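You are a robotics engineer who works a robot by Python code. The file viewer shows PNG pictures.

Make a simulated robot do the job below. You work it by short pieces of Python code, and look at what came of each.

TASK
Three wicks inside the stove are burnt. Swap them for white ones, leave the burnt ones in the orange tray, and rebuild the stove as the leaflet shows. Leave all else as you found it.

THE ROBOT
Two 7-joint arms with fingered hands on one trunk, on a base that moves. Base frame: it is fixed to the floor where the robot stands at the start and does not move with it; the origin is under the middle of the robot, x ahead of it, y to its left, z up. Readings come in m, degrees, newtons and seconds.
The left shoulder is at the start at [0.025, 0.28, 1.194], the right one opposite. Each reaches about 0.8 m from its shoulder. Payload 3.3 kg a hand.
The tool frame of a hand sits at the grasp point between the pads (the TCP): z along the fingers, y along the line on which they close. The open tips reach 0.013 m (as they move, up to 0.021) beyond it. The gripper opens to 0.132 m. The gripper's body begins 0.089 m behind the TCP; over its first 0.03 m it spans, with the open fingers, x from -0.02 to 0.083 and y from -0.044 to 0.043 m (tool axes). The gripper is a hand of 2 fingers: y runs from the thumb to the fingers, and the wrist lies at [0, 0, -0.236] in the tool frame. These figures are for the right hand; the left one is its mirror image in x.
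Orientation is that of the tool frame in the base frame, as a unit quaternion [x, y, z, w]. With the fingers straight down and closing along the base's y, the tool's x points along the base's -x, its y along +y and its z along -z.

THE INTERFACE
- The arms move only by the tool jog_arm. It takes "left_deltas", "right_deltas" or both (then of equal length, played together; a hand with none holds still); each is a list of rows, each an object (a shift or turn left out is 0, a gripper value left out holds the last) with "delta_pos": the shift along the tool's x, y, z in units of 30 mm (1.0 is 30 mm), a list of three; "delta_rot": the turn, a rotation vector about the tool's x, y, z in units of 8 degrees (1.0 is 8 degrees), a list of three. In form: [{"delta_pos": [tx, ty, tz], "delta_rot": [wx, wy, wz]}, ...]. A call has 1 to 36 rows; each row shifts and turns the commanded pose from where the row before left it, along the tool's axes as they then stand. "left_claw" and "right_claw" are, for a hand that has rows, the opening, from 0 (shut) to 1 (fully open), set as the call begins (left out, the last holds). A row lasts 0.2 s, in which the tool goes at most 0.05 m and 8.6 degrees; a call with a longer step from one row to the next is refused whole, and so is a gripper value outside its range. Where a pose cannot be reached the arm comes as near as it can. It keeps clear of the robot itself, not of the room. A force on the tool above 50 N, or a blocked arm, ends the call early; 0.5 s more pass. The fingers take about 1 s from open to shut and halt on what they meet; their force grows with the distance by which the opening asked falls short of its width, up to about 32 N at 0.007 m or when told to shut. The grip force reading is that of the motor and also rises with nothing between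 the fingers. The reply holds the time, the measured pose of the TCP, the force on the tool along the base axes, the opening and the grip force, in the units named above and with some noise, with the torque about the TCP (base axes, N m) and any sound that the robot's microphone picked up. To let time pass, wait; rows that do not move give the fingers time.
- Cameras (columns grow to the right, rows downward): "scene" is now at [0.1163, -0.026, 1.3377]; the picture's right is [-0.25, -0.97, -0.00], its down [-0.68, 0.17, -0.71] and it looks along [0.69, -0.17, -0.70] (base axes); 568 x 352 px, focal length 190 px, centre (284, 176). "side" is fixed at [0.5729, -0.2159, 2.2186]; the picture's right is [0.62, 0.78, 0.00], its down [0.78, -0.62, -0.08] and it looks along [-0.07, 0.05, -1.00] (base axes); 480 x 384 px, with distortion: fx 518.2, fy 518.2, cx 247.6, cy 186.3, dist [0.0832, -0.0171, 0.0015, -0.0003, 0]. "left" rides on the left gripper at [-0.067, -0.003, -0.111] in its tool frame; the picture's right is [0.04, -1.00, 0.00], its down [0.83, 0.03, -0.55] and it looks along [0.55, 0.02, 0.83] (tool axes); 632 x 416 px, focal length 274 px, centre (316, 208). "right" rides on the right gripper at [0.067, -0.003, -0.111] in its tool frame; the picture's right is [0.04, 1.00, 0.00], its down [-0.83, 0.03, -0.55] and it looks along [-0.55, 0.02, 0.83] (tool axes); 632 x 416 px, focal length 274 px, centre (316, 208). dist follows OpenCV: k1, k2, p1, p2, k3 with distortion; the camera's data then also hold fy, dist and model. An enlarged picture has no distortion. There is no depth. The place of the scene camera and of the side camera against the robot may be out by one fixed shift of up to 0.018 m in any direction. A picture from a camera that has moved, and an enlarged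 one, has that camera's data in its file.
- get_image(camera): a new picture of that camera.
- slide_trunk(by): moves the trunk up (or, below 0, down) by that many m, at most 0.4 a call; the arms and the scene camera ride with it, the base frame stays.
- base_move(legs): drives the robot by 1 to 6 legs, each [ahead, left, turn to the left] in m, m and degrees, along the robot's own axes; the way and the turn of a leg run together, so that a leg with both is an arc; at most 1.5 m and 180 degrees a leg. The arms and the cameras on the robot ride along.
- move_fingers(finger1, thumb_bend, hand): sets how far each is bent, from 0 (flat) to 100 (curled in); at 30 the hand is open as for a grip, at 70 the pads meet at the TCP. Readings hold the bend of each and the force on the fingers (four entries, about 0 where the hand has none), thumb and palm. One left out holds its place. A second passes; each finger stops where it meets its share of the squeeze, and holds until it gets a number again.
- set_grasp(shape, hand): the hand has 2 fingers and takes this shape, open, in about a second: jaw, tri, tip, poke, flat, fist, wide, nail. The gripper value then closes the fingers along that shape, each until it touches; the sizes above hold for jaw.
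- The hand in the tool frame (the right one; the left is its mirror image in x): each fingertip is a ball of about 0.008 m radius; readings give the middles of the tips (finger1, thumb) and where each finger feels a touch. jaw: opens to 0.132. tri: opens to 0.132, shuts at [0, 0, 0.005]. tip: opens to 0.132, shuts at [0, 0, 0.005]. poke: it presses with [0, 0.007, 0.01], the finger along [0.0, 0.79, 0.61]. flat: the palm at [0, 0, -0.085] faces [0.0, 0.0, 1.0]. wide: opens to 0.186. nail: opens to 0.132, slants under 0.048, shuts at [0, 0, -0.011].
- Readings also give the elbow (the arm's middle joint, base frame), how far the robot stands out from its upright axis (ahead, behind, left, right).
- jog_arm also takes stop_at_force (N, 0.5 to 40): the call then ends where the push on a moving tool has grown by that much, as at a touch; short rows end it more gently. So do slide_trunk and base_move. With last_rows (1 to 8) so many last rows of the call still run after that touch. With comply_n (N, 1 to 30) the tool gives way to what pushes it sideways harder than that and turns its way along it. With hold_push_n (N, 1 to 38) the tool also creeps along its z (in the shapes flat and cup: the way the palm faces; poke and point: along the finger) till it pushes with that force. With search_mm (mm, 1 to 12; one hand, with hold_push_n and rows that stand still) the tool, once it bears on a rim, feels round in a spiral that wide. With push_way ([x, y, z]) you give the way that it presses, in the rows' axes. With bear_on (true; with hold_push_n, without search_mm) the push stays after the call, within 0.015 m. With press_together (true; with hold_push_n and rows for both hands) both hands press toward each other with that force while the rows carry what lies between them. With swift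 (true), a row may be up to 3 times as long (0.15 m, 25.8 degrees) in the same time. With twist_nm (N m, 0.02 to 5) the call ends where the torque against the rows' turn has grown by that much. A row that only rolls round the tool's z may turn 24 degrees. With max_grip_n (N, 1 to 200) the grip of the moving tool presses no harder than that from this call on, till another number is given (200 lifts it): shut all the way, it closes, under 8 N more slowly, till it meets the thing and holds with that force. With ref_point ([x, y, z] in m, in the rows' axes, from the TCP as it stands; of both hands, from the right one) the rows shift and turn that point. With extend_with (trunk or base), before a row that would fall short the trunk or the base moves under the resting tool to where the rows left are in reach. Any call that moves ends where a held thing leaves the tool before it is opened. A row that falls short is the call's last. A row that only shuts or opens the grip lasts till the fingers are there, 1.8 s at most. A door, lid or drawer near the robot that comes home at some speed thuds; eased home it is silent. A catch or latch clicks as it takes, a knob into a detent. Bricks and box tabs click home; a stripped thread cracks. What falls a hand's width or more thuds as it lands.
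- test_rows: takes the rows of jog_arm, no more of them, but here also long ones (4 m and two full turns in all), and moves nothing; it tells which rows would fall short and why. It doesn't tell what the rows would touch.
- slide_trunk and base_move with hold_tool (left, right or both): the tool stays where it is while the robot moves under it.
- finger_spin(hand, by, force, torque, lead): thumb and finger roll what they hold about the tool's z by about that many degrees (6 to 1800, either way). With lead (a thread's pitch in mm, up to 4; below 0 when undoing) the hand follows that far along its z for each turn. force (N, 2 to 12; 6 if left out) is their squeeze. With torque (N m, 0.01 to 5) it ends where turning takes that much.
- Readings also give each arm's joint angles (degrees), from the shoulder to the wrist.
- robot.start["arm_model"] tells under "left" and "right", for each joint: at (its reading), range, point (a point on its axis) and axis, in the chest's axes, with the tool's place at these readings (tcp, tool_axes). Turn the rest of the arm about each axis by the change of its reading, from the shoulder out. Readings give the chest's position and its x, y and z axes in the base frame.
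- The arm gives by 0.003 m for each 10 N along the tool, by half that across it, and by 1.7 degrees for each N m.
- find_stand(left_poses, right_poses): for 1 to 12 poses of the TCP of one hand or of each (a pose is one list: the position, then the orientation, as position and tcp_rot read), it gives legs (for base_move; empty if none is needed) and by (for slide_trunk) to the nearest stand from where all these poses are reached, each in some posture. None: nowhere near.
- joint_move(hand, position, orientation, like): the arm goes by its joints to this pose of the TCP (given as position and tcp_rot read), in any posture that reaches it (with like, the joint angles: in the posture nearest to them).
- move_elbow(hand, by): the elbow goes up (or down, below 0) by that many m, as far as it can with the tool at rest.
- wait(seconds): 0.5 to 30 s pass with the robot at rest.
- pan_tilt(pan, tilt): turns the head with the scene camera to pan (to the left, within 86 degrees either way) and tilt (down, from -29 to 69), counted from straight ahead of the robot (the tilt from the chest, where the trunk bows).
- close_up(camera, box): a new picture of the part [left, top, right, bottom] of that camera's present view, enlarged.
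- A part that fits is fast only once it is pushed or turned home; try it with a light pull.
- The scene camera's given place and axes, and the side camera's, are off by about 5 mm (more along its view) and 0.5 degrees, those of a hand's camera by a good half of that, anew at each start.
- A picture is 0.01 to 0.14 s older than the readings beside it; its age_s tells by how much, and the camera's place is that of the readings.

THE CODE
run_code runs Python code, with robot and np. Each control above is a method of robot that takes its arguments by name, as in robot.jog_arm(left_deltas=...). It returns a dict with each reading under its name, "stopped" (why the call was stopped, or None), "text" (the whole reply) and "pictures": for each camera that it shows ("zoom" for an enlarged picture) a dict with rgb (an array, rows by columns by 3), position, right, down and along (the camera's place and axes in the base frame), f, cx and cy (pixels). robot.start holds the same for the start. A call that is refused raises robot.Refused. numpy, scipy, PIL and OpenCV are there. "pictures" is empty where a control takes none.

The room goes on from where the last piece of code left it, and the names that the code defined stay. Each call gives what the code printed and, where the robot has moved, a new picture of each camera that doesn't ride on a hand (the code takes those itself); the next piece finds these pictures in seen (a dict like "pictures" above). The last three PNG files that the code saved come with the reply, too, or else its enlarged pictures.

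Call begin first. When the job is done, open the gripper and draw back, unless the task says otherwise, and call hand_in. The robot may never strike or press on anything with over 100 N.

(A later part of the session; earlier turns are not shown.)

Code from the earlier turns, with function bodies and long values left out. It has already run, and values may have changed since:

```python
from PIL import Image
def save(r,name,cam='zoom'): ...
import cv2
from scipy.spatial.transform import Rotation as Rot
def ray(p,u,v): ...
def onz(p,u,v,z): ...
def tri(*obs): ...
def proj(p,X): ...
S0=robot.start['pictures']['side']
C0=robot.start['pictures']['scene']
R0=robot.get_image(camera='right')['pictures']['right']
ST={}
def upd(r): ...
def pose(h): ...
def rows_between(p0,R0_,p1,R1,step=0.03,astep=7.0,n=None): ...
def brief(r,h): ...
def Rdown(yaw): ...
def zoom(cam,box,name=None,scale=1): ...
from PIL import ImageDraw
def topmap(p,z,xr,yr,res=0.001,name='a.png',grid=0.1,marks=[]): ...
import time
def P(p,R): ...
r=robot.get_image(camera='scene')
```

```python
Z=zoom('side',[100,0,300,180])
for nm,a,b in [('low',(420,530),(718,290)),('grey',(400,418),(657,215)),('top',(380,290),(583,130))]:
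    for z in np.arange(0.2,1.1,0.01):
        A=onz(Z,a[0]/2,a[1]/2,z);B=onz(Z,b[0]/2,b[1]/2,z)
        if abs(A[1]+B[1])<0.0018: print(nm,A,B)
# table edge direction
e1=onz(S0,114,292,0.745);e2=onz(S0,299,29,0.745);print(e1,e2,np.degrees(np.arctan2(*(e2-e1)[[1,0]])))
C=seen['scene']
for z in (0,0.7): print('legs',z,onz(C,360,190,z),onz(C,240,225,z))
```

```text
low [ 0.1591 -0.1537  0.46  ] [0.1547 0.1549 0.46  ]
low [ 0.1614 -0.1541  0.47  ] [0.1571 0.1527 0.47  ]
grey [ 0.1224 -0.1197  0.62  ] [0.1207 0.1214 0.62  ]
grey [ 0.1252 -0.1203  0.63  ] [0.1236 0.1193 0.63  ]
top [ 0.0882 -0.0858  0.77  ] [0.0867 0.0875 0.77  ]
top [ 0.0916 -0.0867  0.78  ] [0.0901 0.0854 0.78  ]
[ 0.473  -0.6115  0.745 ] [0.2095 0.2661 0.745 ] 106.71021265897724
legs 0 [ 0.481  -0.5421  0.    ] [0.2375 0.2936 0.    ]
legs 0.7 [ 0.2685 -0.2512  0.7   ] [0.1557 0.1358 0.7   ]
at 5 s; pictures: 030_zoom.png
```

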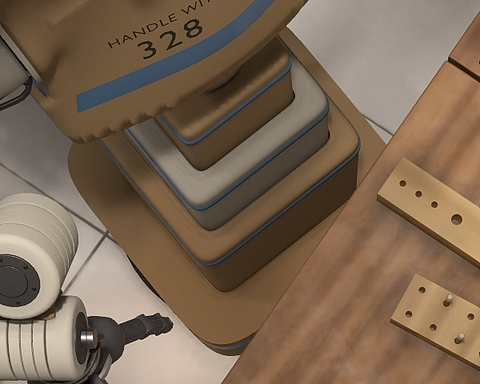

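```python
r=upd(robot.base_move(legs=[[0,-0.136,0],[0,0,16.7]]));print(r['stopped'],r['robot x, y, heading'])
r=upd(robot.base_move(legs=[[0.145,0,0]],stop_at_force=10));print(r['text'])
r=upd(robot.pan_tilt(pan=-25,tilt=50))
```

```text
None [-0.0017, -0.135, 16.7]
clock: 11.3
left_position: [0.3191, 0.2447, 1.192]
left_tcp_rot: [-0.143, 0.99, 0.001, 0.0]
left_force: [0.3, -1.6, -0.4]
left_ft_torque: [0.0, 0.03, 0.02]
left_gripper_width: 0.1319
left_grasp_force: 0.1
left_shape: jaw
left_bend: [30.0, 30.0]
left_finger forces: [0.0, 0.1, 0.0, 0.0, 0.0, 0.0]
left_fingertips: [[0.0005, 0.0734, 0.0055], [-0.0001, -0.0748, 0.0055]]
left_joint angles: [170.5, 30.8, -125.4, 113.3, -82.6, 63.2, -115.5]
left_elbow: [0.1097, 0.3218, 1.4497]
right_position: [0.5597, -0.3112, 1.1445]
right_tcp_rot: [-0.144, 0.99, 0.001, 0.001]
right_force: [0.5, 0.3, -0.5]
right_ft_torque: [0.01, 0.04, 0.0]
right_gripper_width: 0.1319
right_grasp_force: 0.1
right_shape: jaw
right_bend: [30.0, 30.0]
right_finger forces: [0.0, 0.0, 0.1, 0.0, 0.0, 0.1]
right_fingertips: [[0.0002, 0.0739, 0.0046], [0.0002, -0.0739, 0.0057]]
right_joint angles: [-22.0, 146.4, 47.4, 102.8, -83.7, 50.1, 51.1]
right_elbow: [0.3955, -0.4593, 1.4206]
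trunk travel left (down, up): [-0.476, 0.285]
robot x, y, heading: [0.1388, -0.095, 16.8]
stands out: [0.39, 0.289, 0.48, 0.499]
chest position: [0.1476, -0.0922, 1.1941]
chest axes: [[0.9581, 0.2849, -0.0286], [-0.2851, 0.9585, 0.0002], [0.0274, 0.008, 0.9996]]
head pan, tilt: [0.0, 68.8]
at 13 s; pictures: scene, side
```

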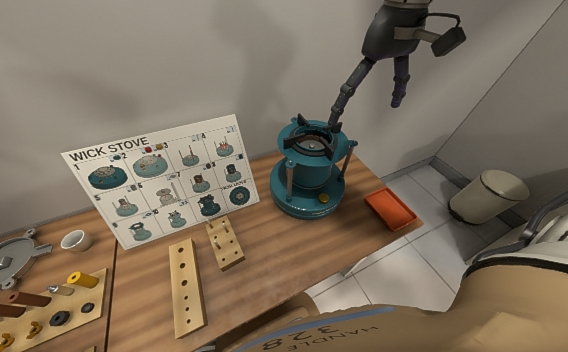

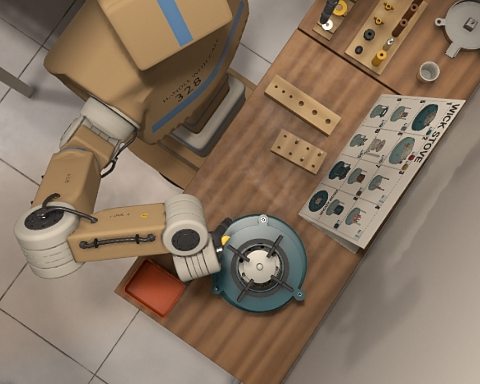

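```python
from scipy.optimize import least_squares
AM=robot.start['arm_model']
def fk(h,q,chest=None,dz=0):
    m=AM[h];R=np.eye(3);t=np.zeros(3);pts=[]
    for i in range(7):
        a=np.array(m['axis'][i]);a=a/np.linalg.norm(a);pt=np.array(m['point'][i])
        pts.append(R@pt+t)
        Ri=Rot.from_rotvec(a*np.radians(q[i]-m['at'][i])).as_matrix()
        t=R@(pt-Ri@pt)+t;R=R@Ri
    p=R@np.array(m['tcp'])+t;Rt=R@np.array(m['tool_axes']).T
    Cm=np.array(ST['chest axes']).T;c=np.array(ST['chest position'])+[0,0,dz]
    return Cm@p+c,Rot.from_matrix(Cm@Rt),[Cm@x+c for x in pts]
p,R,pts=fk('right',ST['right_joint angles']);print(p,R.as_quat(),pts[3],ST['right_position'],ST['right_elbow'])
print([np.round(x,3) for x in pts])
def ik(h,p,R,q0=None,dz=0,w=0.002):
    rg=np.array(AM[h]['range']);mid=rg.mean(1);hw=(rg[:,1]-rg[:,0])/2
    q0=np.clip(np.array(q0 if q0 is not None else ST[h+'_joint angles'],float),rg[:,0]+1,rg[:,1]-1)
    def f(q):
        pp,RR,_=fk(h,q,dz=dz)
        return np.r_[pp-p,0.2*(R.inv()*RR).as_rotvec(),w*((q-mid)/hw)**6]
    s=least_squares(f,q0,bounds=(rg[:,0],rg[:,1]),x_scale=50)
    q=s.x;return q,np.linalg.norm(f(q)[:6]),np.min(np.minimum(q-rg[:,0],rg[:,1]-q))
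for dz in (-0.1,0,0.1,0.2):
  for nm,pp in [('stove low',[0.66,-0.25,0.87]),('stove hi',[0.66,-0.25,1.15]),('block',[0.55,0.07,0.81]),('tray',[0.53,-0.52,0.79]),('A',[0.45,-0.12,0.77]),('C',[0.76,-0.45,0.8])]:
    q,e,mg=ik('right',np.array(pp),Rdown(17),dz=dz);print(dz,nm,np.round(q),round(e,4),round(mg),np.round(fk('right',q,dz=dz)[2][3],2))
```

```text
[ 0.5552 -0.3112  1.1474] [-0.1432  0.9897  0.0006  0.0021] [ 0.3967 -0.4597  1.4205] [0.5595, -0.3113, 1.1445] [0.3955, -0.4593, 1.4206]
[array([ 0.223, -0.293,  1.195]), array([ 0.242, -0.356,  1.195]), array([ 0.284, -0.394,  1.262]), array([ 0.397, -0.46 ,  1.421]), array([ 0.504, -0.291,  1.429]), array([ 0.554, -0.312,  1.384]), array([ 0.554, -0.312,  1.329])]
-0.1 stove low [-66. 147.  69.  84. -81.  19.  49.] 0.0094 0 [ 0.51 -0.42  1.18]
-0.1 stove hi [-26. 147.  56.  81. -84.  44.  42.] 0.0788 0 [ 0.41 -0.45  1.32]
-0.1 block [-66. 147.  62. 116. -34.   3.  84.] 0.1823 0 [ 0.51 -0.42  1.18]
-0.1 tray [-14. 117. -13. 116. -53.  11.  30.] 0.0 28 [ 0.38 -0.59  1.21]
-0.1 A [-66. 147.  57. 132. -47.  -1.  94.] 0.0747 0 [ 0.51 -0.42  1.18]
-0.1 C [-66. 147.  15.  55. -37.  46.  34.] 0.013 0 [ 0.52 -0.43  1.16]
0 stove low [-66. 147.  45.  93. -52.  16.  58.] 0.0237 0 [ 0.52 -0.42  1.27]
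0 stove hi [-39. 147.  60.  84. -84.  38.  45.] 0.0443 0 [ 0.45 -0.44  1.38]
0 block [-66. 147.  49. 118. -24.  -1.  80.] 0.2193 0 [ 0.52 -0.42  1.28]
0 tray [-46. 113.   0. 107. -38.   2.  28.] 0.0 20 [ 0.42 -0.58  1.25]
0 A [-66. 147.  35. 130. -26.  -9.  80.] 0.1197 0 [ 0.52 -0.43  1.27]
0 C [-66. 147.   1.  74. -11.  27.  52.] 0.0519 0 [ 0.51 -0.44  1.26]
0.1 stove low [-66. 147.  25. 100. -25.   7.  62.] 0.0704 0 [ 0.52 -0.43  1.37]
0.1 stove hi [-54. 147.  66.  84. -84.  28.  47.] 0.0198 0 [ 0.49 -0.42  1.43]
0.1 block [-66. 147.  39. 119. -17.  -4.  76.] 0.2734 0 [ 0.52 -0.42  1.37]
0.1 tray [-66. 115.  -0. 102. -16.  -2.  27.] 0.039 0 [ 0.44 -0.57  1.32]
0.1 A [-66. 147.  23. 128. -14. -10.  72.] 0.1881 0 [ 0.52 -0.43  1.37]
0.1 C [-66. 143.  -1.  85.  -7.  11.  51.] 0.1224 0 [ 0.51 -0.46  1.36]
0.2 stove low [-66. 147.  14. 104. -12.   1.  62.] 0.1456 0 [ 0.52 -0.43  1.46]
0.2 stove hi [-66. 147.  64.  86. -75.  19.  51.] 0.0101 0 [ 0.51 -0.42  1.48]
0.2 block [-66. 147.  32. 120. -12.  -5.  72.] 0.3401 0 [ 0.52 -0.43  1.47]
0.2 tray [-66. 100.   0. 102. -12.  -7.  12.] 0.1266 0 [ 0.38 -0.61  1.39]
0.2 A [-66. 147.  16. 127.  -9.  -9.  68.] 0.2695 0 [ 0.52 -0.43  1.47]
0.2 C [-66. 137.  -0.  91.  -6.   4.  46.] 0.2059 0 [ 0.5  -0.49  1.45]
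at 13 s; pictures: none, as the robot has not moved
```

```python
rng=np.random.default_rng(0)
def iks(h,p,R,dz=0,n=14):
    rg=np.array(AM[h]['range']);out=[]
    for i in range(n):
        q,e,mg=ik(h,np.array(p),R,q0=rng.uniform(rg[:,0],rg[:,1]),dz=dz)
        if e<0.002 and not any(np.abs(q-o[0]).max()<15 for o in out): out.append((q,e,mg))
    return out
t=time.time()
for dz in (-0.1,0.05,0.2):
  for nm,pp in [('stove low',[0.66,-0.25,0.87]),('stove hi',[0.66,-0.25,1.15]),('block',[0.55,0.07,0.81]),('tray',[0.53,-0.52,0.79]),('A',[0.45,-0.12,0.77])]:
    for q,e,mg in iks('right',pp,Rdown(17),dz,n=8): print(dz,nm,np.round(q),round(e,4),round(mg),np.round(fk('right',q,dz=dz)[2][3],2))
print(time.time()-t)
```

```text
-0.1 stove low [ 121.   26. -128.   82.  -70.   29.   52.] 0.0 14 [ 0.51 -0.39  1.21]
-0.1 tray [-14. 117. -13. 116. -53.  11.  30.] 0.0 28 [ 0.38 -0.59  1.21]
-0.1 tray [114.   8. 112. 115.  58.  10.  58.] 0.0 26 [ 0.52 -0.34  1.19]
-0.1 A [ 108.    7. -115.  118.  -62.    4.  108.] 0.0 22 [ 0.52 -0.29  1.17]
0.05 stove low [103. -19. 134.  78.  52.  18. 119.] 0.0001 4 [ 0.49 -0.2   1.28]
0.05 stove low [  95.   28. -118.   75.  -66.   10.   47.] 0.0 18 [ 0.53 -0.39  1.25]
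0.05 stove hi [ 138.   15. -141.   71.  -75.   53.   42.] 0.0001 6 [ 0.46 -0.35  1.44]
0.05 tray [ 83.   9. 119.  96.  64. -12.  75.] 0.0 20 [ 0.53 -0.34  1.19]
0.05 tray [ 60.  80. -92.  97. -58.  -9.  14.] 0.0 26 [ 0.39 -0.61  1.2 ]
0.05 A [   6.   -0.  -36.  103.    9. -107.  -63.] 0.0 8 [ 0.28 -0.33  0.96]
0.05 A [  78.    7. -116.   97.  -64.  -16.   89.] 0.0 20 [ 0.52 -0.29  1.17]
0.2 stove low [ 39.  11.  -6.  43. -53. -74. -40.] 0.0 31 [ 0.45 -0.35  1.18]
0.2 stove low [ 73. -12. 119.  43.  53.  10. 141.] 0.0 11 [ 0.49 -0.24  1.29]
0.2 stove low [  68.   17. -102.   37.  -61.    1.   23.] 0.0 23 [ 0.51 -0.34  1.27]
0.2 stove hi [122. -20. 135.  85.  58.  31. 117.] 0.0001 3 [ 0.46 -0.21  1.52]
0.2 stove hi [ 118.   27. -126.   83.  -69.   26.   52.] 0.0 15 [ 0.51 -0.39  1.5 ]
0.2 tray [ 48.   7. 104.  56.  58. -31. 120.] 0.0 26 [ 0.45 -0.36  1.19]
0.2 tray [ 30.  58. -72.  62. -44.  -9.  -5.] 0.0 40 [ 0.4  -0.55  1.24]
0.2 A [ 26.   6. -56.  58. -49. -58.   6.] 0.0 29 [ 0.37 -0.32  1.14]
14.008391380310059
at 13 s; pictures: none, as the robot has not moved
```

```python
Zs=zoom('side',[262,120,332,180],'a.png',2)
c0=np.array(ST['chest position']);A0=np.array(ST['chest axes'])
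def setstand(u,v,hd):
    th=np.radians(16.7);x=u*np.cos(th)-v*np.sin(th);y=u*np.sin(th)+v*np.cos(th)
    Rz=Rot.from_euler('z',hd-16.7,degrees=True)
    ST['chest axes']=Rz.apply(A0);ST['chest position']=np.array([x,y,1.194])+0.009*ST['chest axes'][0]
qA=[95,28,-118,75,-66,10,47]
for u,v,hd in [(0.106,-0.131,16.7),(0.106,-0.05,16.7),(0.1,-0.12,30),(0.1,-0.08,30),(0.1,-0.15,40)]:
  setstand(u,v,hd)
  for dz in (0.0,0.1):
    print('--',u,v,hd,dz)
    for nm,pp in [('stove low',[0.66,-0.25,0.87]),('stove hi',[0.66,-0.25,1.13]),('block',[0.53,0.08,0.81]),('tray',[0.53,-0.52,0.79]),('A',[0.45,-0.12,0.77]),('C',[0.74,-0.45,0.8]),('D',[0.36,0.22,0.8])]:
        q,e,mg=ik('right',np.array(pp),Rdown(25),q0=qA,dz=dz);print(nm,np.round(q),round(e,4),round(mg))
ST['chest position']=c0;ST['chest axes']=A0
```

```text
-- 0.106 -0.131 16.7 0.0
stove low [ 104.   29. -121.   80.  -67.   15.   43.] 0.0 17
stove hi [ 141.   11. -147.   66.  -76.   61.   28.] 0.0001 0
block [  87.  -23. -109.   42.  -69.    9.   60.] 0.0254 0
tray [  78.   85. -101.  104.  -67.   -7.   10.] 0.0 17
A [  89.    7. -117.  107.  -64.  -10.   90.] 0.0 20
C [  85.   29. -137.   23.  -59.   42.   -0.] 0.0002 10
D [ 63. -23. -82.  61. -66. -30.  60.] 0.0997 0
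-- 0.106 -0.131 16.7 0.1
stove low [  86.   27. -114.   67.  -64.    5.   34.] 0.0 20
stove hi [ 130.   23. -133.   80.  -72.   39.   41.] 0.0 12
block [ 46. -23. -34.  32. -34. -72. -26.] 0.024 0
tray [ 46.  74. -84.  89. -52. -10.   1.] 0.0 32
A [  67.    8. -112.   86.  -63.  -22.   69.] 0.0 21
C [  69.   25. -147.   14.  -32.   48.   21.] 0.0105 0
D [ 31. -23. -66.  55. -33. -61.   4.] 0.0975 0
-- 0.106 -0.05 16.7 0.0
stove low [ 104.   38. -123.   75.  -69.   16.   29.] 0.0 15
stove hi [ 140.   20. -147.   61.  -84.   54.   13.] 0.0074 0
block [  91.  -16. -118.   51.  -68.   16.   62.] 0.0001 7
tray [ 76.  85. -99.  85. -66.   1.  -9.] 0.0 18
A [  88.   24. -118.  115.  -65.  -15.   81.] 0.0 19
C [  82.   34. -147.   16.  -45.   51.    3.] 0.0181 0
D [ 71. -23. -87.  61. -76. -22.  70.] 0.0547 0
-- 0.106 -0.05 16.7 0.1
stove low [  86.   35. -113.   62.  -64.    8.   21.] 0.0 20
stove hi [ 130.   30. -138.   74.  -75.   39.   26.] 0.0 9
block [  78.  -23. -138.   35.  -51.   24.   64.] 0.004 0
tray [ 46.  74. -84.  69. -51.   2. -14.] 0.0 33
A [  66.   24. -109.   95.  -62.  -26.   60.] 0.0 22
C [  67.   32. -147.   11.  -23.   47.   20.] 0.0341 0
D [ 28. -23. -55.  56. -33. -75.  -7.] 0.0507 0
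-- 0.1 -0.12 30 0.0
stove low [ 110.   54. -123.   99.  -70.    8.   48.] 0.0 14
stove hi [ 154.   33. -147.   86.  -84.   48.   34.] 0.0001 0
block [  92.  -10. -117.   58.  -67.   14.   76.] 0.0 13
tray [ 20. 108. -72. 112. -35.  -1.  12.] 0.0 32
A [  87.   22. -119.  122.  -65.  -19.  101.] 0.0 19
C [  87.   64. -114.   52.  -67.   15.   -3.] 0.0 17
D [ 73. -23. -86.  52. -73. -20.  74.] 0.0563 0
-- 0.1 -0.12 30 0.1
stove low [  86.   53. -111.   88.  -64.   -3.   41.] 0.0 20
stove hi [ 142.   46. -139.   99.  -77.   31.   47.] 0.0 7
block [  74.  -18. -123.   30.  -61.   14.   62.] 0.0002 5
tray [ 11.  91. -72.  96. -28.  -4.   7.] 0.0 48
A [  65.   24. -111.  101.  -63.  -30.   79.] 0.0 21
C [  65.   48. -113.   24.  -53.   28.   -5.] 0.0 22
D [ 36. -23. -52.  47. -40. -67.  10.] 0.0568 0
-- 0.1 -0.08 30 0.0
stove low [ 111.   59. -124.   97.  -71.    8.   41.] 0.0 13
stove hi [ 157.   41. -147.   90.  -84.   42.   34.] 0.0169 0
block [  94.   -1. -117.   72.  -65.   10.   79.] 0.0 19
tray [ 16. 108. -73. 103. -31.   7.   7.] 0.0 39
A [  86.   31. -119.  126.  -66.  -22.   96.] 0.0 18
C [  84.   58. -117.   32.  -67.   26.  -15.] 0.0 17
D [ 75. -23. -89.  53. -78. -17.  78.] 0.0342 0
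-- 0.1 -0.08 30 0.1
stove low [  85.   58. -110.   86.  -64.   -2.   34.] 0.0 20
stove hi [ 145.   50. -143.   96.  -80.   31.   39.] 0.0 4
block [  75.   -5. -110.   48.  -65.   -1.   61.] 0.0 18
tray [  9.  91. -72.  87. -26.   3.   4.] 0.0 56
A [  62.   33. -109.  106.  -62.  -32.   74.] 0.0 22
C [  63.   46. -140.   16.  -28.   50.   17.] 0.0002 7
D [ 34. -23. -46.  48. -40. -75.   5.] 0.0335 0
-- 0.1 -0.15 40 0.0
stove low [ 115.   68. -126.  113.  -74.    2.   57.] 0.0 10
stove hi [ 167.   46. -147.  108.  -84.   41.   55.] 0.0253 0
block [  94.    0. -117.   71.  -65.   11.   87.] 0.0 19
tray [ -4. 116. -84. 120.  -1.  -4.  18.] 0.0 24
A [  87.   24. -120.  128.  -66.  -23.  115.] 0.0 16
C [  80.   85. -102.   73.  -68.    6.    4.] 0.0 16
D [ 76. -23. -88.  45. -75. -16.  79.] 0.0437 0
-- 0.1 -0.15 40 0.1
stove low [  83.   66. -109.  102.  -64.   -9.   49.] 0.0 20
stove hi [ 156.   58. -145.  113.  -82.   29.   57.] 0.0001 2
block [  75.   -4. -110.   48.  -65.   -0.   70.] 0.0 19
tray [ -8.  96. -78. 104.  -3.  -8.  16.] 0.0 40
A [  63.   28. -111.  107.  -63.  -34.   91.] 0.0 21
C [ 49.  73. -86.  57. -52.   9.   2.] 0.0 32
D [ 40. -23. -46.  41. -39. -68.  13.] 0.0449 0
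at 13 s; pictures: a.png
```

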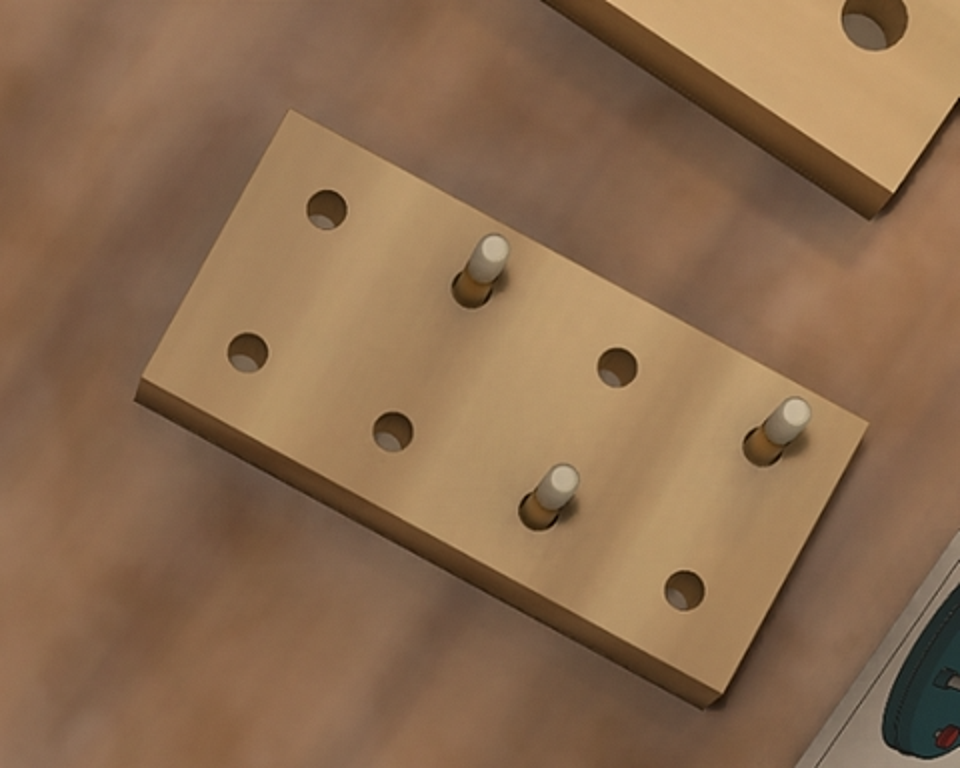

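```python
def shot(cam,name=None,scale=1):
    p=robot.get_image(camera=cam)['pictures'][cam]
    if name:
        im=Image.fromarray(np.asarray(p['rgb']).astype('uint8'))
        if scale!=1: im=im.resize((int(im.width*scale),int(im.height*scale)),Image.BICUBIC)
        im.save(name)
    return p
L=shot('left','a.png',2)
for z in (0.15,0.2,0.25,0.3): print(z,onz(Z,440/2,700/2,z),onz(Z,137/2,330/2,z),onz(Z,770/2,290/2,z),onz(Z,530/2,645/2,z))
shot('right','b.png',2);
```

```text
0.15 [ 0.2244 -0.2274  0.15  ] [-0.2323 -0.2336  0.15  ] [0.1118 0.2587 0.15  ] [ 0.2362 -0.1297  0.15  ]
0.2 [ 0.2328 -0.2271  0.2   ] [-0.2129 -0.2332  0.2   ] [0.1229 0.2472 0.2   ] [ 0.2443 -0.1317  0.2   ]
0.25 [ 0.2412 -0.2268  0.25  ] [-0.1934 -0.2327  0.25  ] [0.1341 0.2358 0.25  ] [ 0.2525 -0.1338  0.25  ]
0.3 [ 0.2497 -0.2266  0.3   ] [-0.1739 -0.2323  0.3   ] [0.1452 0.2243 0.3   ] [ 0.2606 -0.1359  0.3   ]
at 13 s; pictures: a.png, b.png
```

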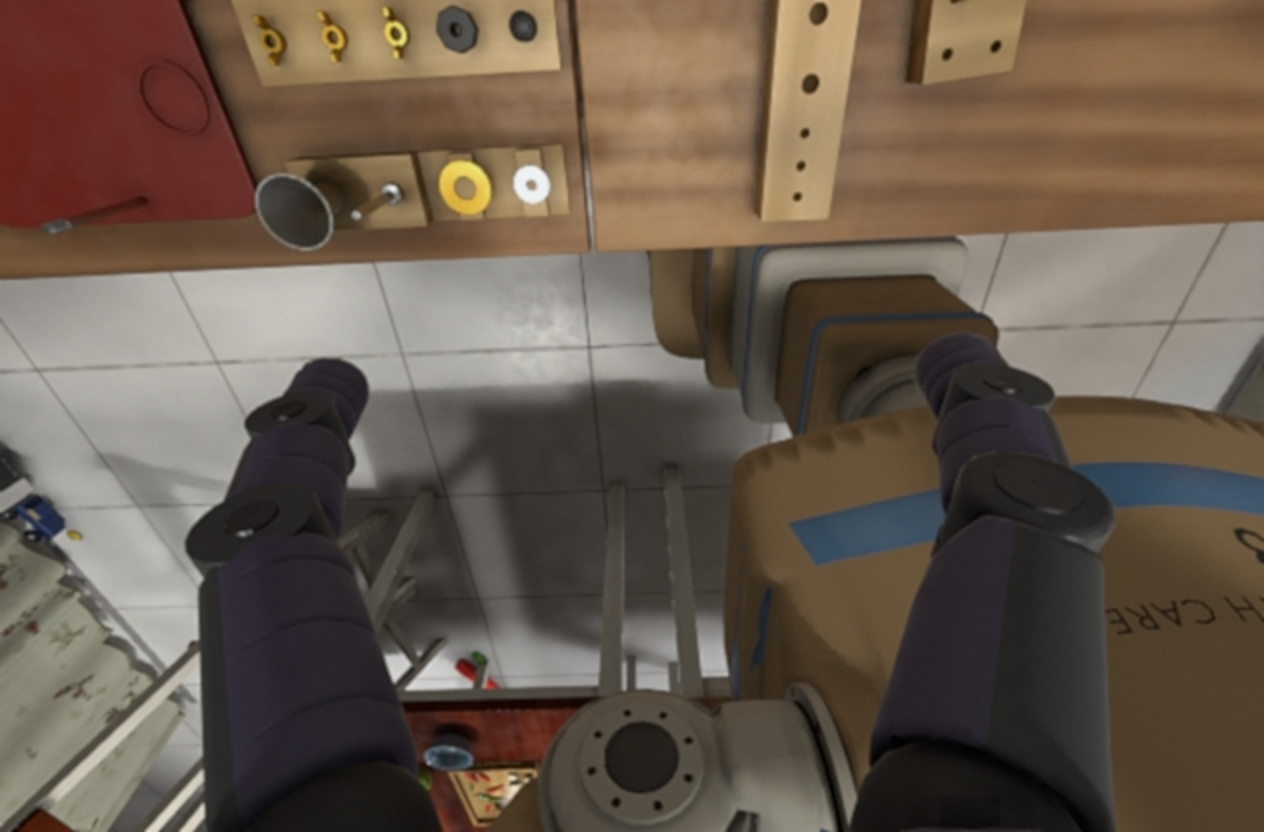

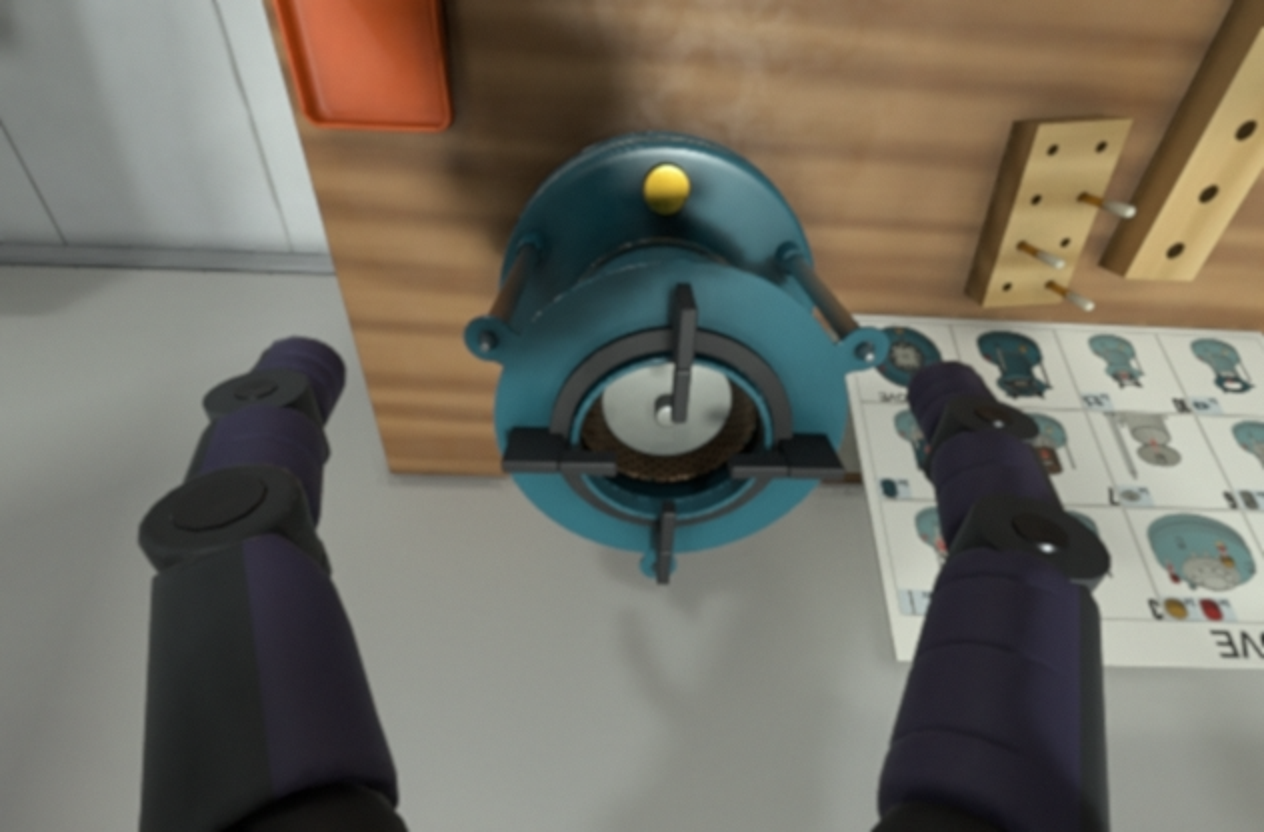

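```python
def crop(p,box,name,scale=4,grid=20):
    im=Image.fromarray(np.asarray(p['rgb']).astype('uint8')).crop(box)
    im=im.resize((im.width*scale,im.height*scale),Image.BICUBIC);d=ImageDraw.Draw(im)
    if grid:
        for x in range((box[0]//grid+1)*grid,box[2],grid): d.line([((x-box[0])*scale,0),((x-box[0])*scale,8)],fill='yellow');d.text(((x-box[0])*scale+2,8),str(x),fill='yellow')
        for y in range((box[1]//grid+1)*grid,box[3],grid): d.line([(0,(y-box[1])*scale),(8,(y-box[1])*scale)],fill='yellow');d.text((10,(y-box[1])*scale-4),str(y),fill='yellow')
    im.save(name)
crop(C,[150,130,440,260],'a.png',4)
crop(R0,[200,0,632,150],'b.png',3)
crop(C0,[150,200,400,352],'c.png',4)
```

```text
at 13 s; pictures: a.png, b.png, c.png
```

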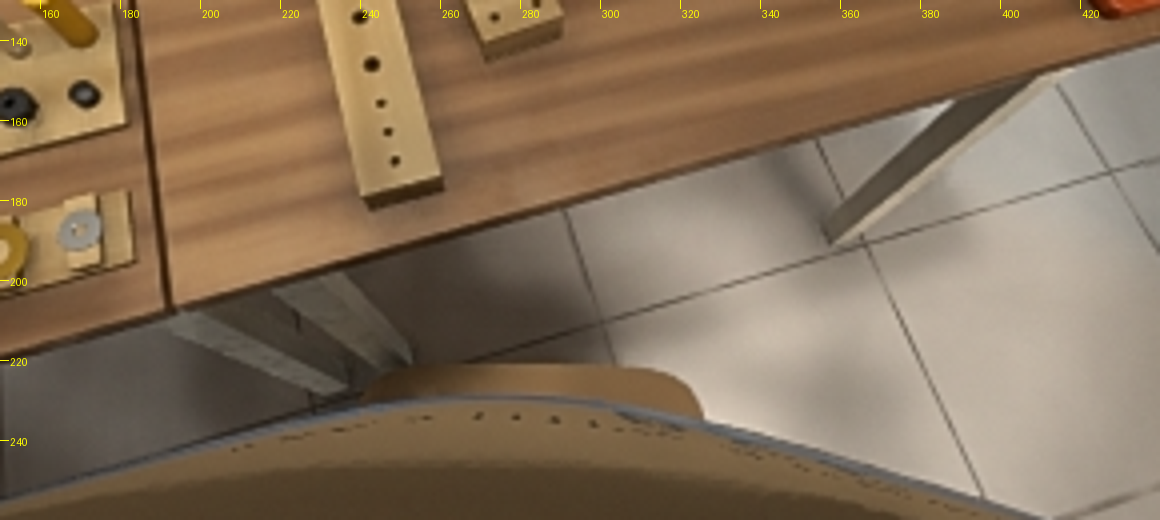

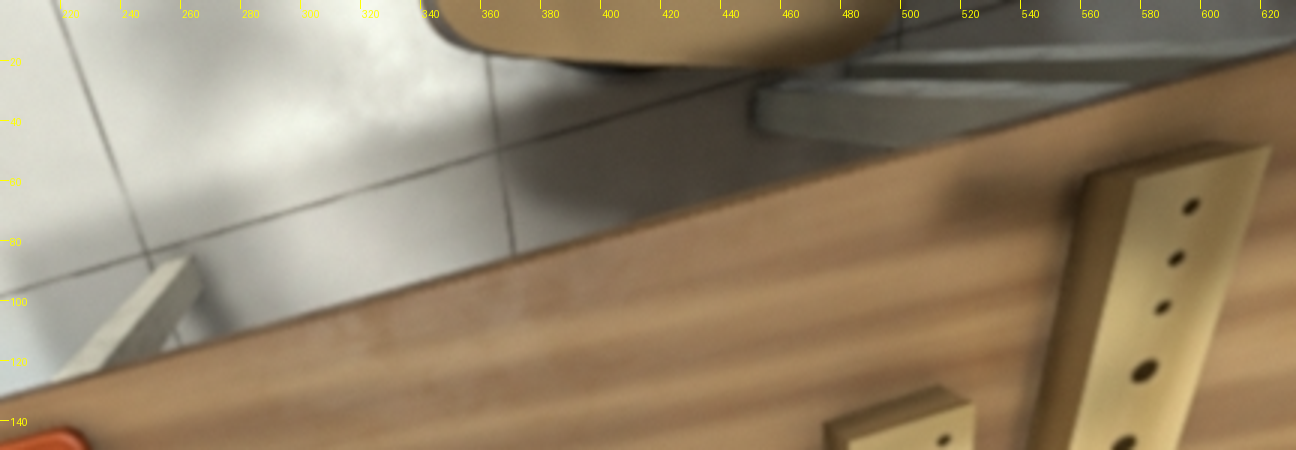

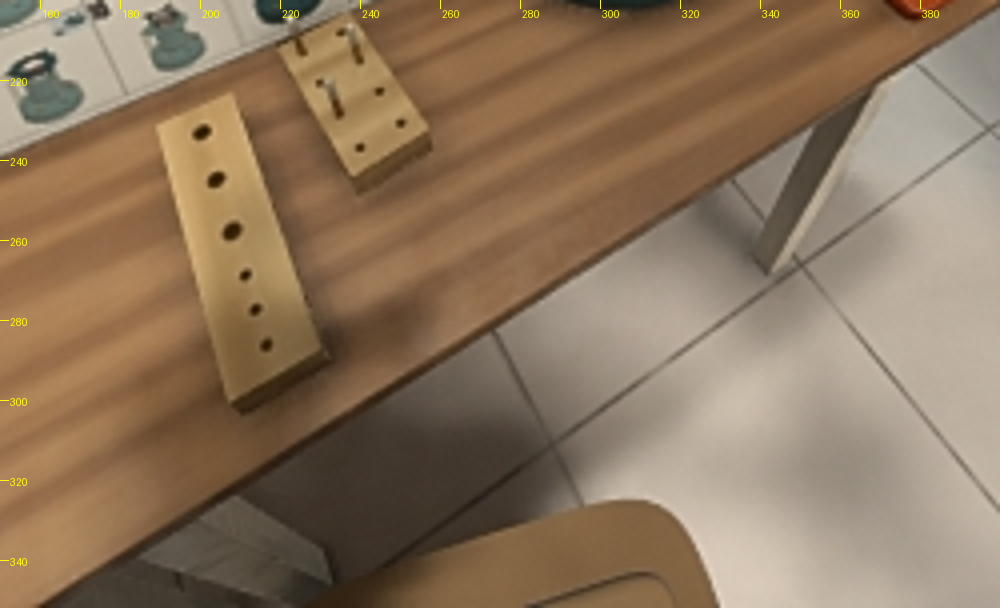

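```python
th=np.radians(16.7)
def uv(p): return np.round([p[0]*np.cos(th)+p[1]*np.sin(th),-p[0]*np.sin(th)+p[1]*np.cos(th)],3)
def xy(u,v): return np.array([u*np.cos(th)-v*np.sin(th),u*np.sin(th)+v*np.cos(th)])
for p,a in [(C,(252,216)),(C,(253,221)),(C0,(231,337)),(C0,(233,346)),(R0,(452,43)),(R0,(452,31)),(C,(357.5,191)),(C0,(342,268.5))]:
    print(uv(onz(p,*a,0)))
for z in (0.15,0.2,0.25,0.3):
    print(z,onz(C,280,221,z),onz(C0,280,331,z),onz(R0,400,20,z),onz(C0,329,350,z),onz(C0,318,327,z))
print(uv([0.1388,-0.095]))
```

```text
[0.347 0.123]
[0.312 0.124]
[0.352 0.127]
[0.312 0.13 ]
[0.355 0.111]
[0.314 0.111]
[ 0.303 -0.637]
[ 0.307 -0.632]
0.15 [0.2432 0.0237 0.15  ] [ 0.2444 -0.0376  0.15  ] [ 0.2462 -0.0494  0.15  ] [ 0.1222 -0.2406  0.15  ] [ 0.2132 -0.2223  0.15  ]
0.2 [0.2364 0.0227 0.2   ] [ 0.239  -0.0371  0.2   ] [ 0.2475 -0.0622  0.2   ] [ 0.122  -0.2315  0.2   ] [ 0.2091 -0.2141  0.2   ]
0.25 [0.2295 0.0216 0.25  ] [ 0.2336 -0.0366  0.25  ] [ 0.2488 -0.0749  0.25  ] [ 0.1217 -0.2225  0.25  ] [ 0.205  -0.2058  0.25  ]
0.3 [0.2227 0.0206 0.3   ] [ 0.2282 -0.0361  0.3   ] [ 0.2501 -0.0876  0.3   ] [ 0.1215 -0.2135  0.3   ] [ 0.201  -0.1975  0.3   ]
[ 0.106 -0.131]
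at 13 s; pictures: none, as the robot has not moved
```

```python
r=upd(robot.slide_trunk(by=0.1));brief(r,'right')
r=upd(robot.base_move(legs=[[-0.012,0,0],[0,0,16]]));print(r['stopped'],r['robot x, y, heading'],uv(r['robot x, y, heading']));brief(r,'right')
tp=np.array([0.60,-0.27,1.2])
q,e,mg=ik('right',tp,Rdown(20),q0=[130,30,-135,85,-72,35,45]);print(q,e,mg)
```

```text
right t 14.3 pos [0.5594, -0.3115, 1.2442] q [-0.144, 0.99, 0.0, 0.0] F [-0.2, 0.3, -0.9] T [-0.03, -0.03, 0.02] w 0.1319 g 0.1  
None [0.1244, -0.1011, 32.8] [ 0.09  -0.133]
right t 16.2 pos [0.5922, -0.1894, 1.244] q [-0.282, 0.96, 0.003, 0.001] F [0.6, -1.1, -0.1] T [-0.02, 0.01, 0.03] w 0.1319 g 0.0  
[ 163.0509   46.6209 -144.8719  112.3732  -81.8263   41.7636   58.3737] 6.672377043763257e-05 2.128090821569657
at 16 s; pictures: scene, side
```

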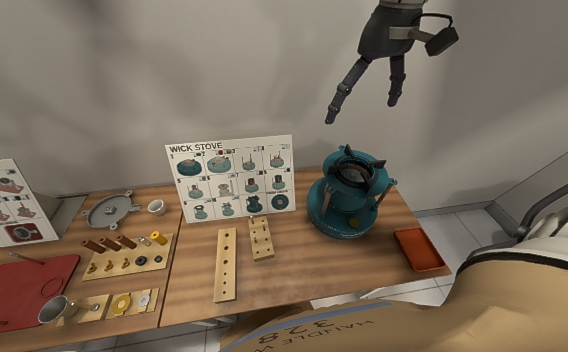

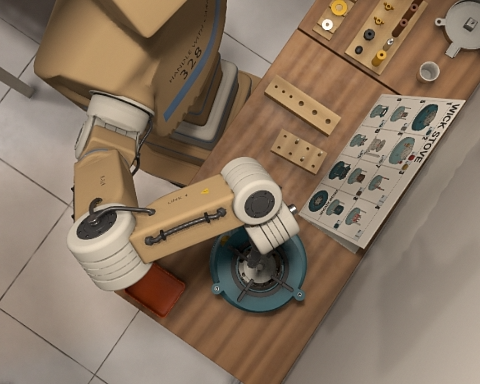

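```python
print(ST['right_joint angles'])
tp=np.array([0.62,-0.36,1.15])
q,e,mg=ik('right',tp,Rdown(20),q0=[130,30,-135,85,-72,35,45]);print(q,e,mg)
# preview of a straight joint path
q0=np.array(ST['right_joint angles'])
for s in np.linspace(0,1,7):
    p,R,pts=fk('right',q0+(q-q0)*s);print(np.round(p,2),np.round(pts[3],2))
```

```text
[-23.6, 146.5, 47.3, 102.1, -83.5, 49.7, 50.8]
[ 157.09     57.5474 -147.      114.9327  -84.       26.5292   54.4041] 0.04895775910421733 1.4210854715202004e-14
[ 0.59 -0.19  1.25] [ 0.47 -0.38  1.52]
[ 0.62 -0.33  1.26] [ 0.41 -0.5   1.5 ]
[ 0.61 -0.39  1.19] [ 0.39 -0.57  1.41]
[ 0.59 -0.34  1.12] [ 0.43 -0.58  1.33]
[ 0.58 -0.26  1.09] [ 0.49 -0.54  1.3 ]
[ 0.58 -0.25  1.09] [ 0.52 -0.5   1.35]
[ 0.63 -0.32  1.13] [ 0.5  -0.47  1.44]
at 16 s; pictures: none, as the robot has not moved
```

```python
for dz in (0,0.05,0.1,0.15):
  for z in (0.87,1.0,1.1,1.15):
    q,e,mg=ik('right',np.array([0.66,-0.25,z]),Rdown(20),q0=[110,40,-125,85,-72,20,45],dz=dz);print(dz,z,np.round(q),round(e,4),round(mg))
```

```text
0 0.87 [  84.   55. -111.   89.  -64.   -3.   47.] 0.0 20
0 1.0 [ 116.   56. -127.  102.  -72.   11.   56.] 0.0 12
0 1.1 [ 137.   50. -137.  102.  -77.   26.   55.] 0.0 7
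0 1.15 [ 146.   45. -141.   99.  -78.   34.   52.] 0.0 6
0.05 0.87 [  72.   52. -104.   81.  -61.   -7.   41.] 0.0 23
0.05 1.0 [ 104.   56. -121.   99.  -69.    5.   54.] 0.0 15
0.05 1.1 [ 127.   54. -132.  103.  -75.   18.   57.] 0.0 9
0.05 1.15 [ 137.   50. -137.  102.  -77.   26.   55.] 0.0 7
0.1 0.87 [ 62.  47. -97.  69. -57.  -8.  34.] 0.0 27
0.1 1.0 [  91.   56. -115.   93.  -66.   -1.   50.] 0.0 18
0.1 1.1 [ 116.   56. -127.  102.  -72.   11.   56.] 0.0 12
0.1 1.15 [ 127.   54. -132.  103.  -75.   18.   57.] 0.0 9
0.15 0.87 [ 52.  40. -89.  54. -53.  -9.  23.] 0.0 31
0.15 1.0 [  79.   54. -108.   86.  -63.   -5.   45.] 0.0 21
0.15 1.1 [ 104.   56. -121.   99.  -69.    5.   54.] 0.0 15
0.15 1.15 [ 116.   56. -127.  102.  -72.   11.   56.] 0.0 12
at 16 s; pictures: none, as the robot has not moved
```

```python
r=upd(robot.slide_trunk(by=0.1));brief(r,'right')
tp=np.array([0.66,-0.25,1.22])
q,e,mg=ik('right',tp,Rdown(20),q0=[130,50,-135,100,-72,25,55]);print(q,e,mg)
r=upd(robot.joint_move(hand='right',position=tp.tolist(),orientation=Rdown(20).as_quat().tolist(),like=q.tolist()));print(r['text'])
```

```text
right t 17.9 pos [0.591, -0.1904, 1.3428] q [-0.28, 0.96, 0.003, 0.0] F [0.6, 0.1, 0.3] T [0.01, 0.01, 0.0] w 0.1319 g 0.1  
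[ 140.3293   47.8899 -138.6572  100.1932  -77.1967   29.3633   54.29  ] 2.565055863382813e-05 6.803259033789246
clock: 23.3
left_position: [0.2052, 0.2778, 1.3935]
left_tcp_rot: [-0.281, 0.96, 0.001, -0.001]
left_force: [-0.3, 0.1, 0.1]
left_ft_torque: [-0.02, -0.02, -0.01]
left_gripper_width: 0.1319
left_grasp_force: 0.1
left_shape: jaw
left_bend: [30.0, 30.0]
left_finger forces: [0.0, 0.0, 0.0, 0.1, 0.0, 0.0]
left_fingertips: [[0.0005, 0.0734, 0.0055], [-0.0001, -0.0748, 0.0055]]
left_joint angles: [167.8, 30.5, -124.9, 112.2, -83.5, 62.5, -116.3]
left_elbow: [-0.0165, 0.2932, 1.6467]
right_position: [0.6604, -0.2498, 1.2196]
right_tcp_rot: [-0.173, 0.985, -0.001, -0.001]
right_force: [-0.4, 0.7, -0.3]
right_ft_torque: [-0.04, 0.0, 0.0]
right_gripper_width: 0.132
right_grasp_force: 0.0
right_shape: jaw
right_bend: [30.0, 30.0]
right_finger forces: [0.0, 0.0, 0.1, 0.1, 0.0, 0.1]
right_fingertips: [[0.0002, 0.0739, 0.0046], [0.0002, -0.0739, 0.0057]]
right_joint angles: [141.2, 48.5, -138.4, 101.7, -77.7, 29.2, 55.2]
right_elbow: [0.5276, -0.4178, 1.5435]
trunk travel left (down, up): [-0.676, 0.085]
robot x, y, heading: [0.1244, -0.1011, 32.7]
stands out: [0.417, 0.301, 0.478, 0.563]
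chest position: [0.131, -0.0964, 1.394]
chest axes: [[0.8421, 0.5393, -0.0038], [-0.5393, 0.8421, 0.0007], [0.0036, 0.0015, 1.0]]
head pan, tilt: [-25.0, 50.0]
at 23 s; pictures: scene, side
```

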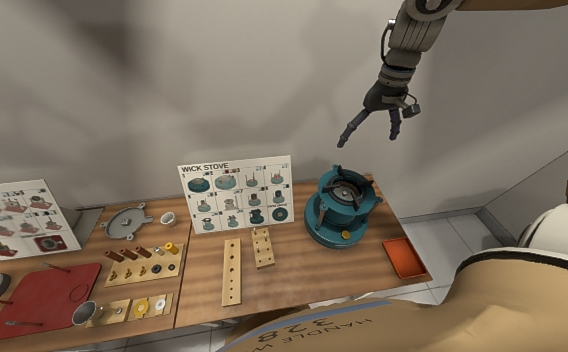

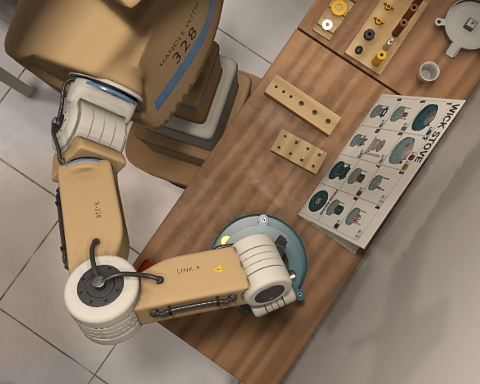

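```python
def go(h,p,R=None,step=0.03,astep=7.0,claw=None,show=True,n=None,**kw):
    p0,R0_=pose(h)
    if R is None: R=R0_
    rows=rows_between(p0,R0_,p,R,step,astep,n)
    r=None
    for i in range(0,len(rows),36):
        a={h+'_deltas':rows[i:i+36]}
        if claw is not None: a[h+'_claw']=claw
        r=upd(robot.jog_arm(**a,**kw))
        if 'out of reach' in r['text'] or 'short' in r['text']: print([l for l in r['text'].split('\n') if 'reach' in l or 'short' in l])
        if r['stopped']: break
    if show: brief(r,h)
    return r
def fwd(yaw): return np.array([np.cos(np.radians(yaw)),np.sin(np.radians(yaw)),0])
VW={}
def view(name,h='right',box=None,file=None,scale=1):
    r=robot.close_up(camera=h,box=[int(b) for b in box]) if box is not None else robot.get_image(camera=h)
    p=dict(r['pictures']['zoom' if box is not None else h]);p['tcp']=pose(h);p['hand']=h
    VW[name]=p
    if file:
        im=Image.fromarray(np.asarray(p['rgb']).astype('uint8'))
        if scale!=1: im=im.resize((int(im.width*scale),int(im.height*scale)),Image.BICUBIC)
        im.save(file)
    return p
SC=np.array([0.655,-0.25,0])
for i,yaw in enumerate((20,80,-40)):
    go('right',SC-0.05*fwd(yaw)+[0,0,1.12],Rdown(yaw));print(ST['right_joint angles'])
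    upd(robot.wait(seconds=0.5))
    view('s%d'%i,box=[158,104,474,312],file='abc'[i]+'.png',scale=2)
```

```text
right t 24.7 pos [0.608, -0.2665, 1.1206] q [-0.173, 0.985, -0.001, -0.001] F [0.5, 0.0, 0.5] T [0.01, -0.02, 0.02] w 0.132 g 0.1  
[131.3, 59.0, -138.3, 120.5, -70.1, 11.3, 67.6]
right t 27.4 pos [0.6456, -0.3001, 1.1192] q [-0.643, 0.766, 0.002, 0.004] F [0.4, -0.3, 0.3] T [0.01, 0.02, -0.02] w 0.132 g 0.1  
[130.7, 64.1, -137.9, 110.4, -74.1, 11.8, -6.6]
right t 31.9 pos [0.6172, -0.2161, 1.1212] q [0.342, 0.94, -0.004, 0.0] F [0.2, -0.3, 0.0] T [0.04, 0.02, 0.03] w 0.132 g 0.1  
[119.4, 51.8, -124.1, 113.7, -73.8, 12.0, 130.9]
at 32 s; pictures: scene, side, a.png, b.png, c.png
```

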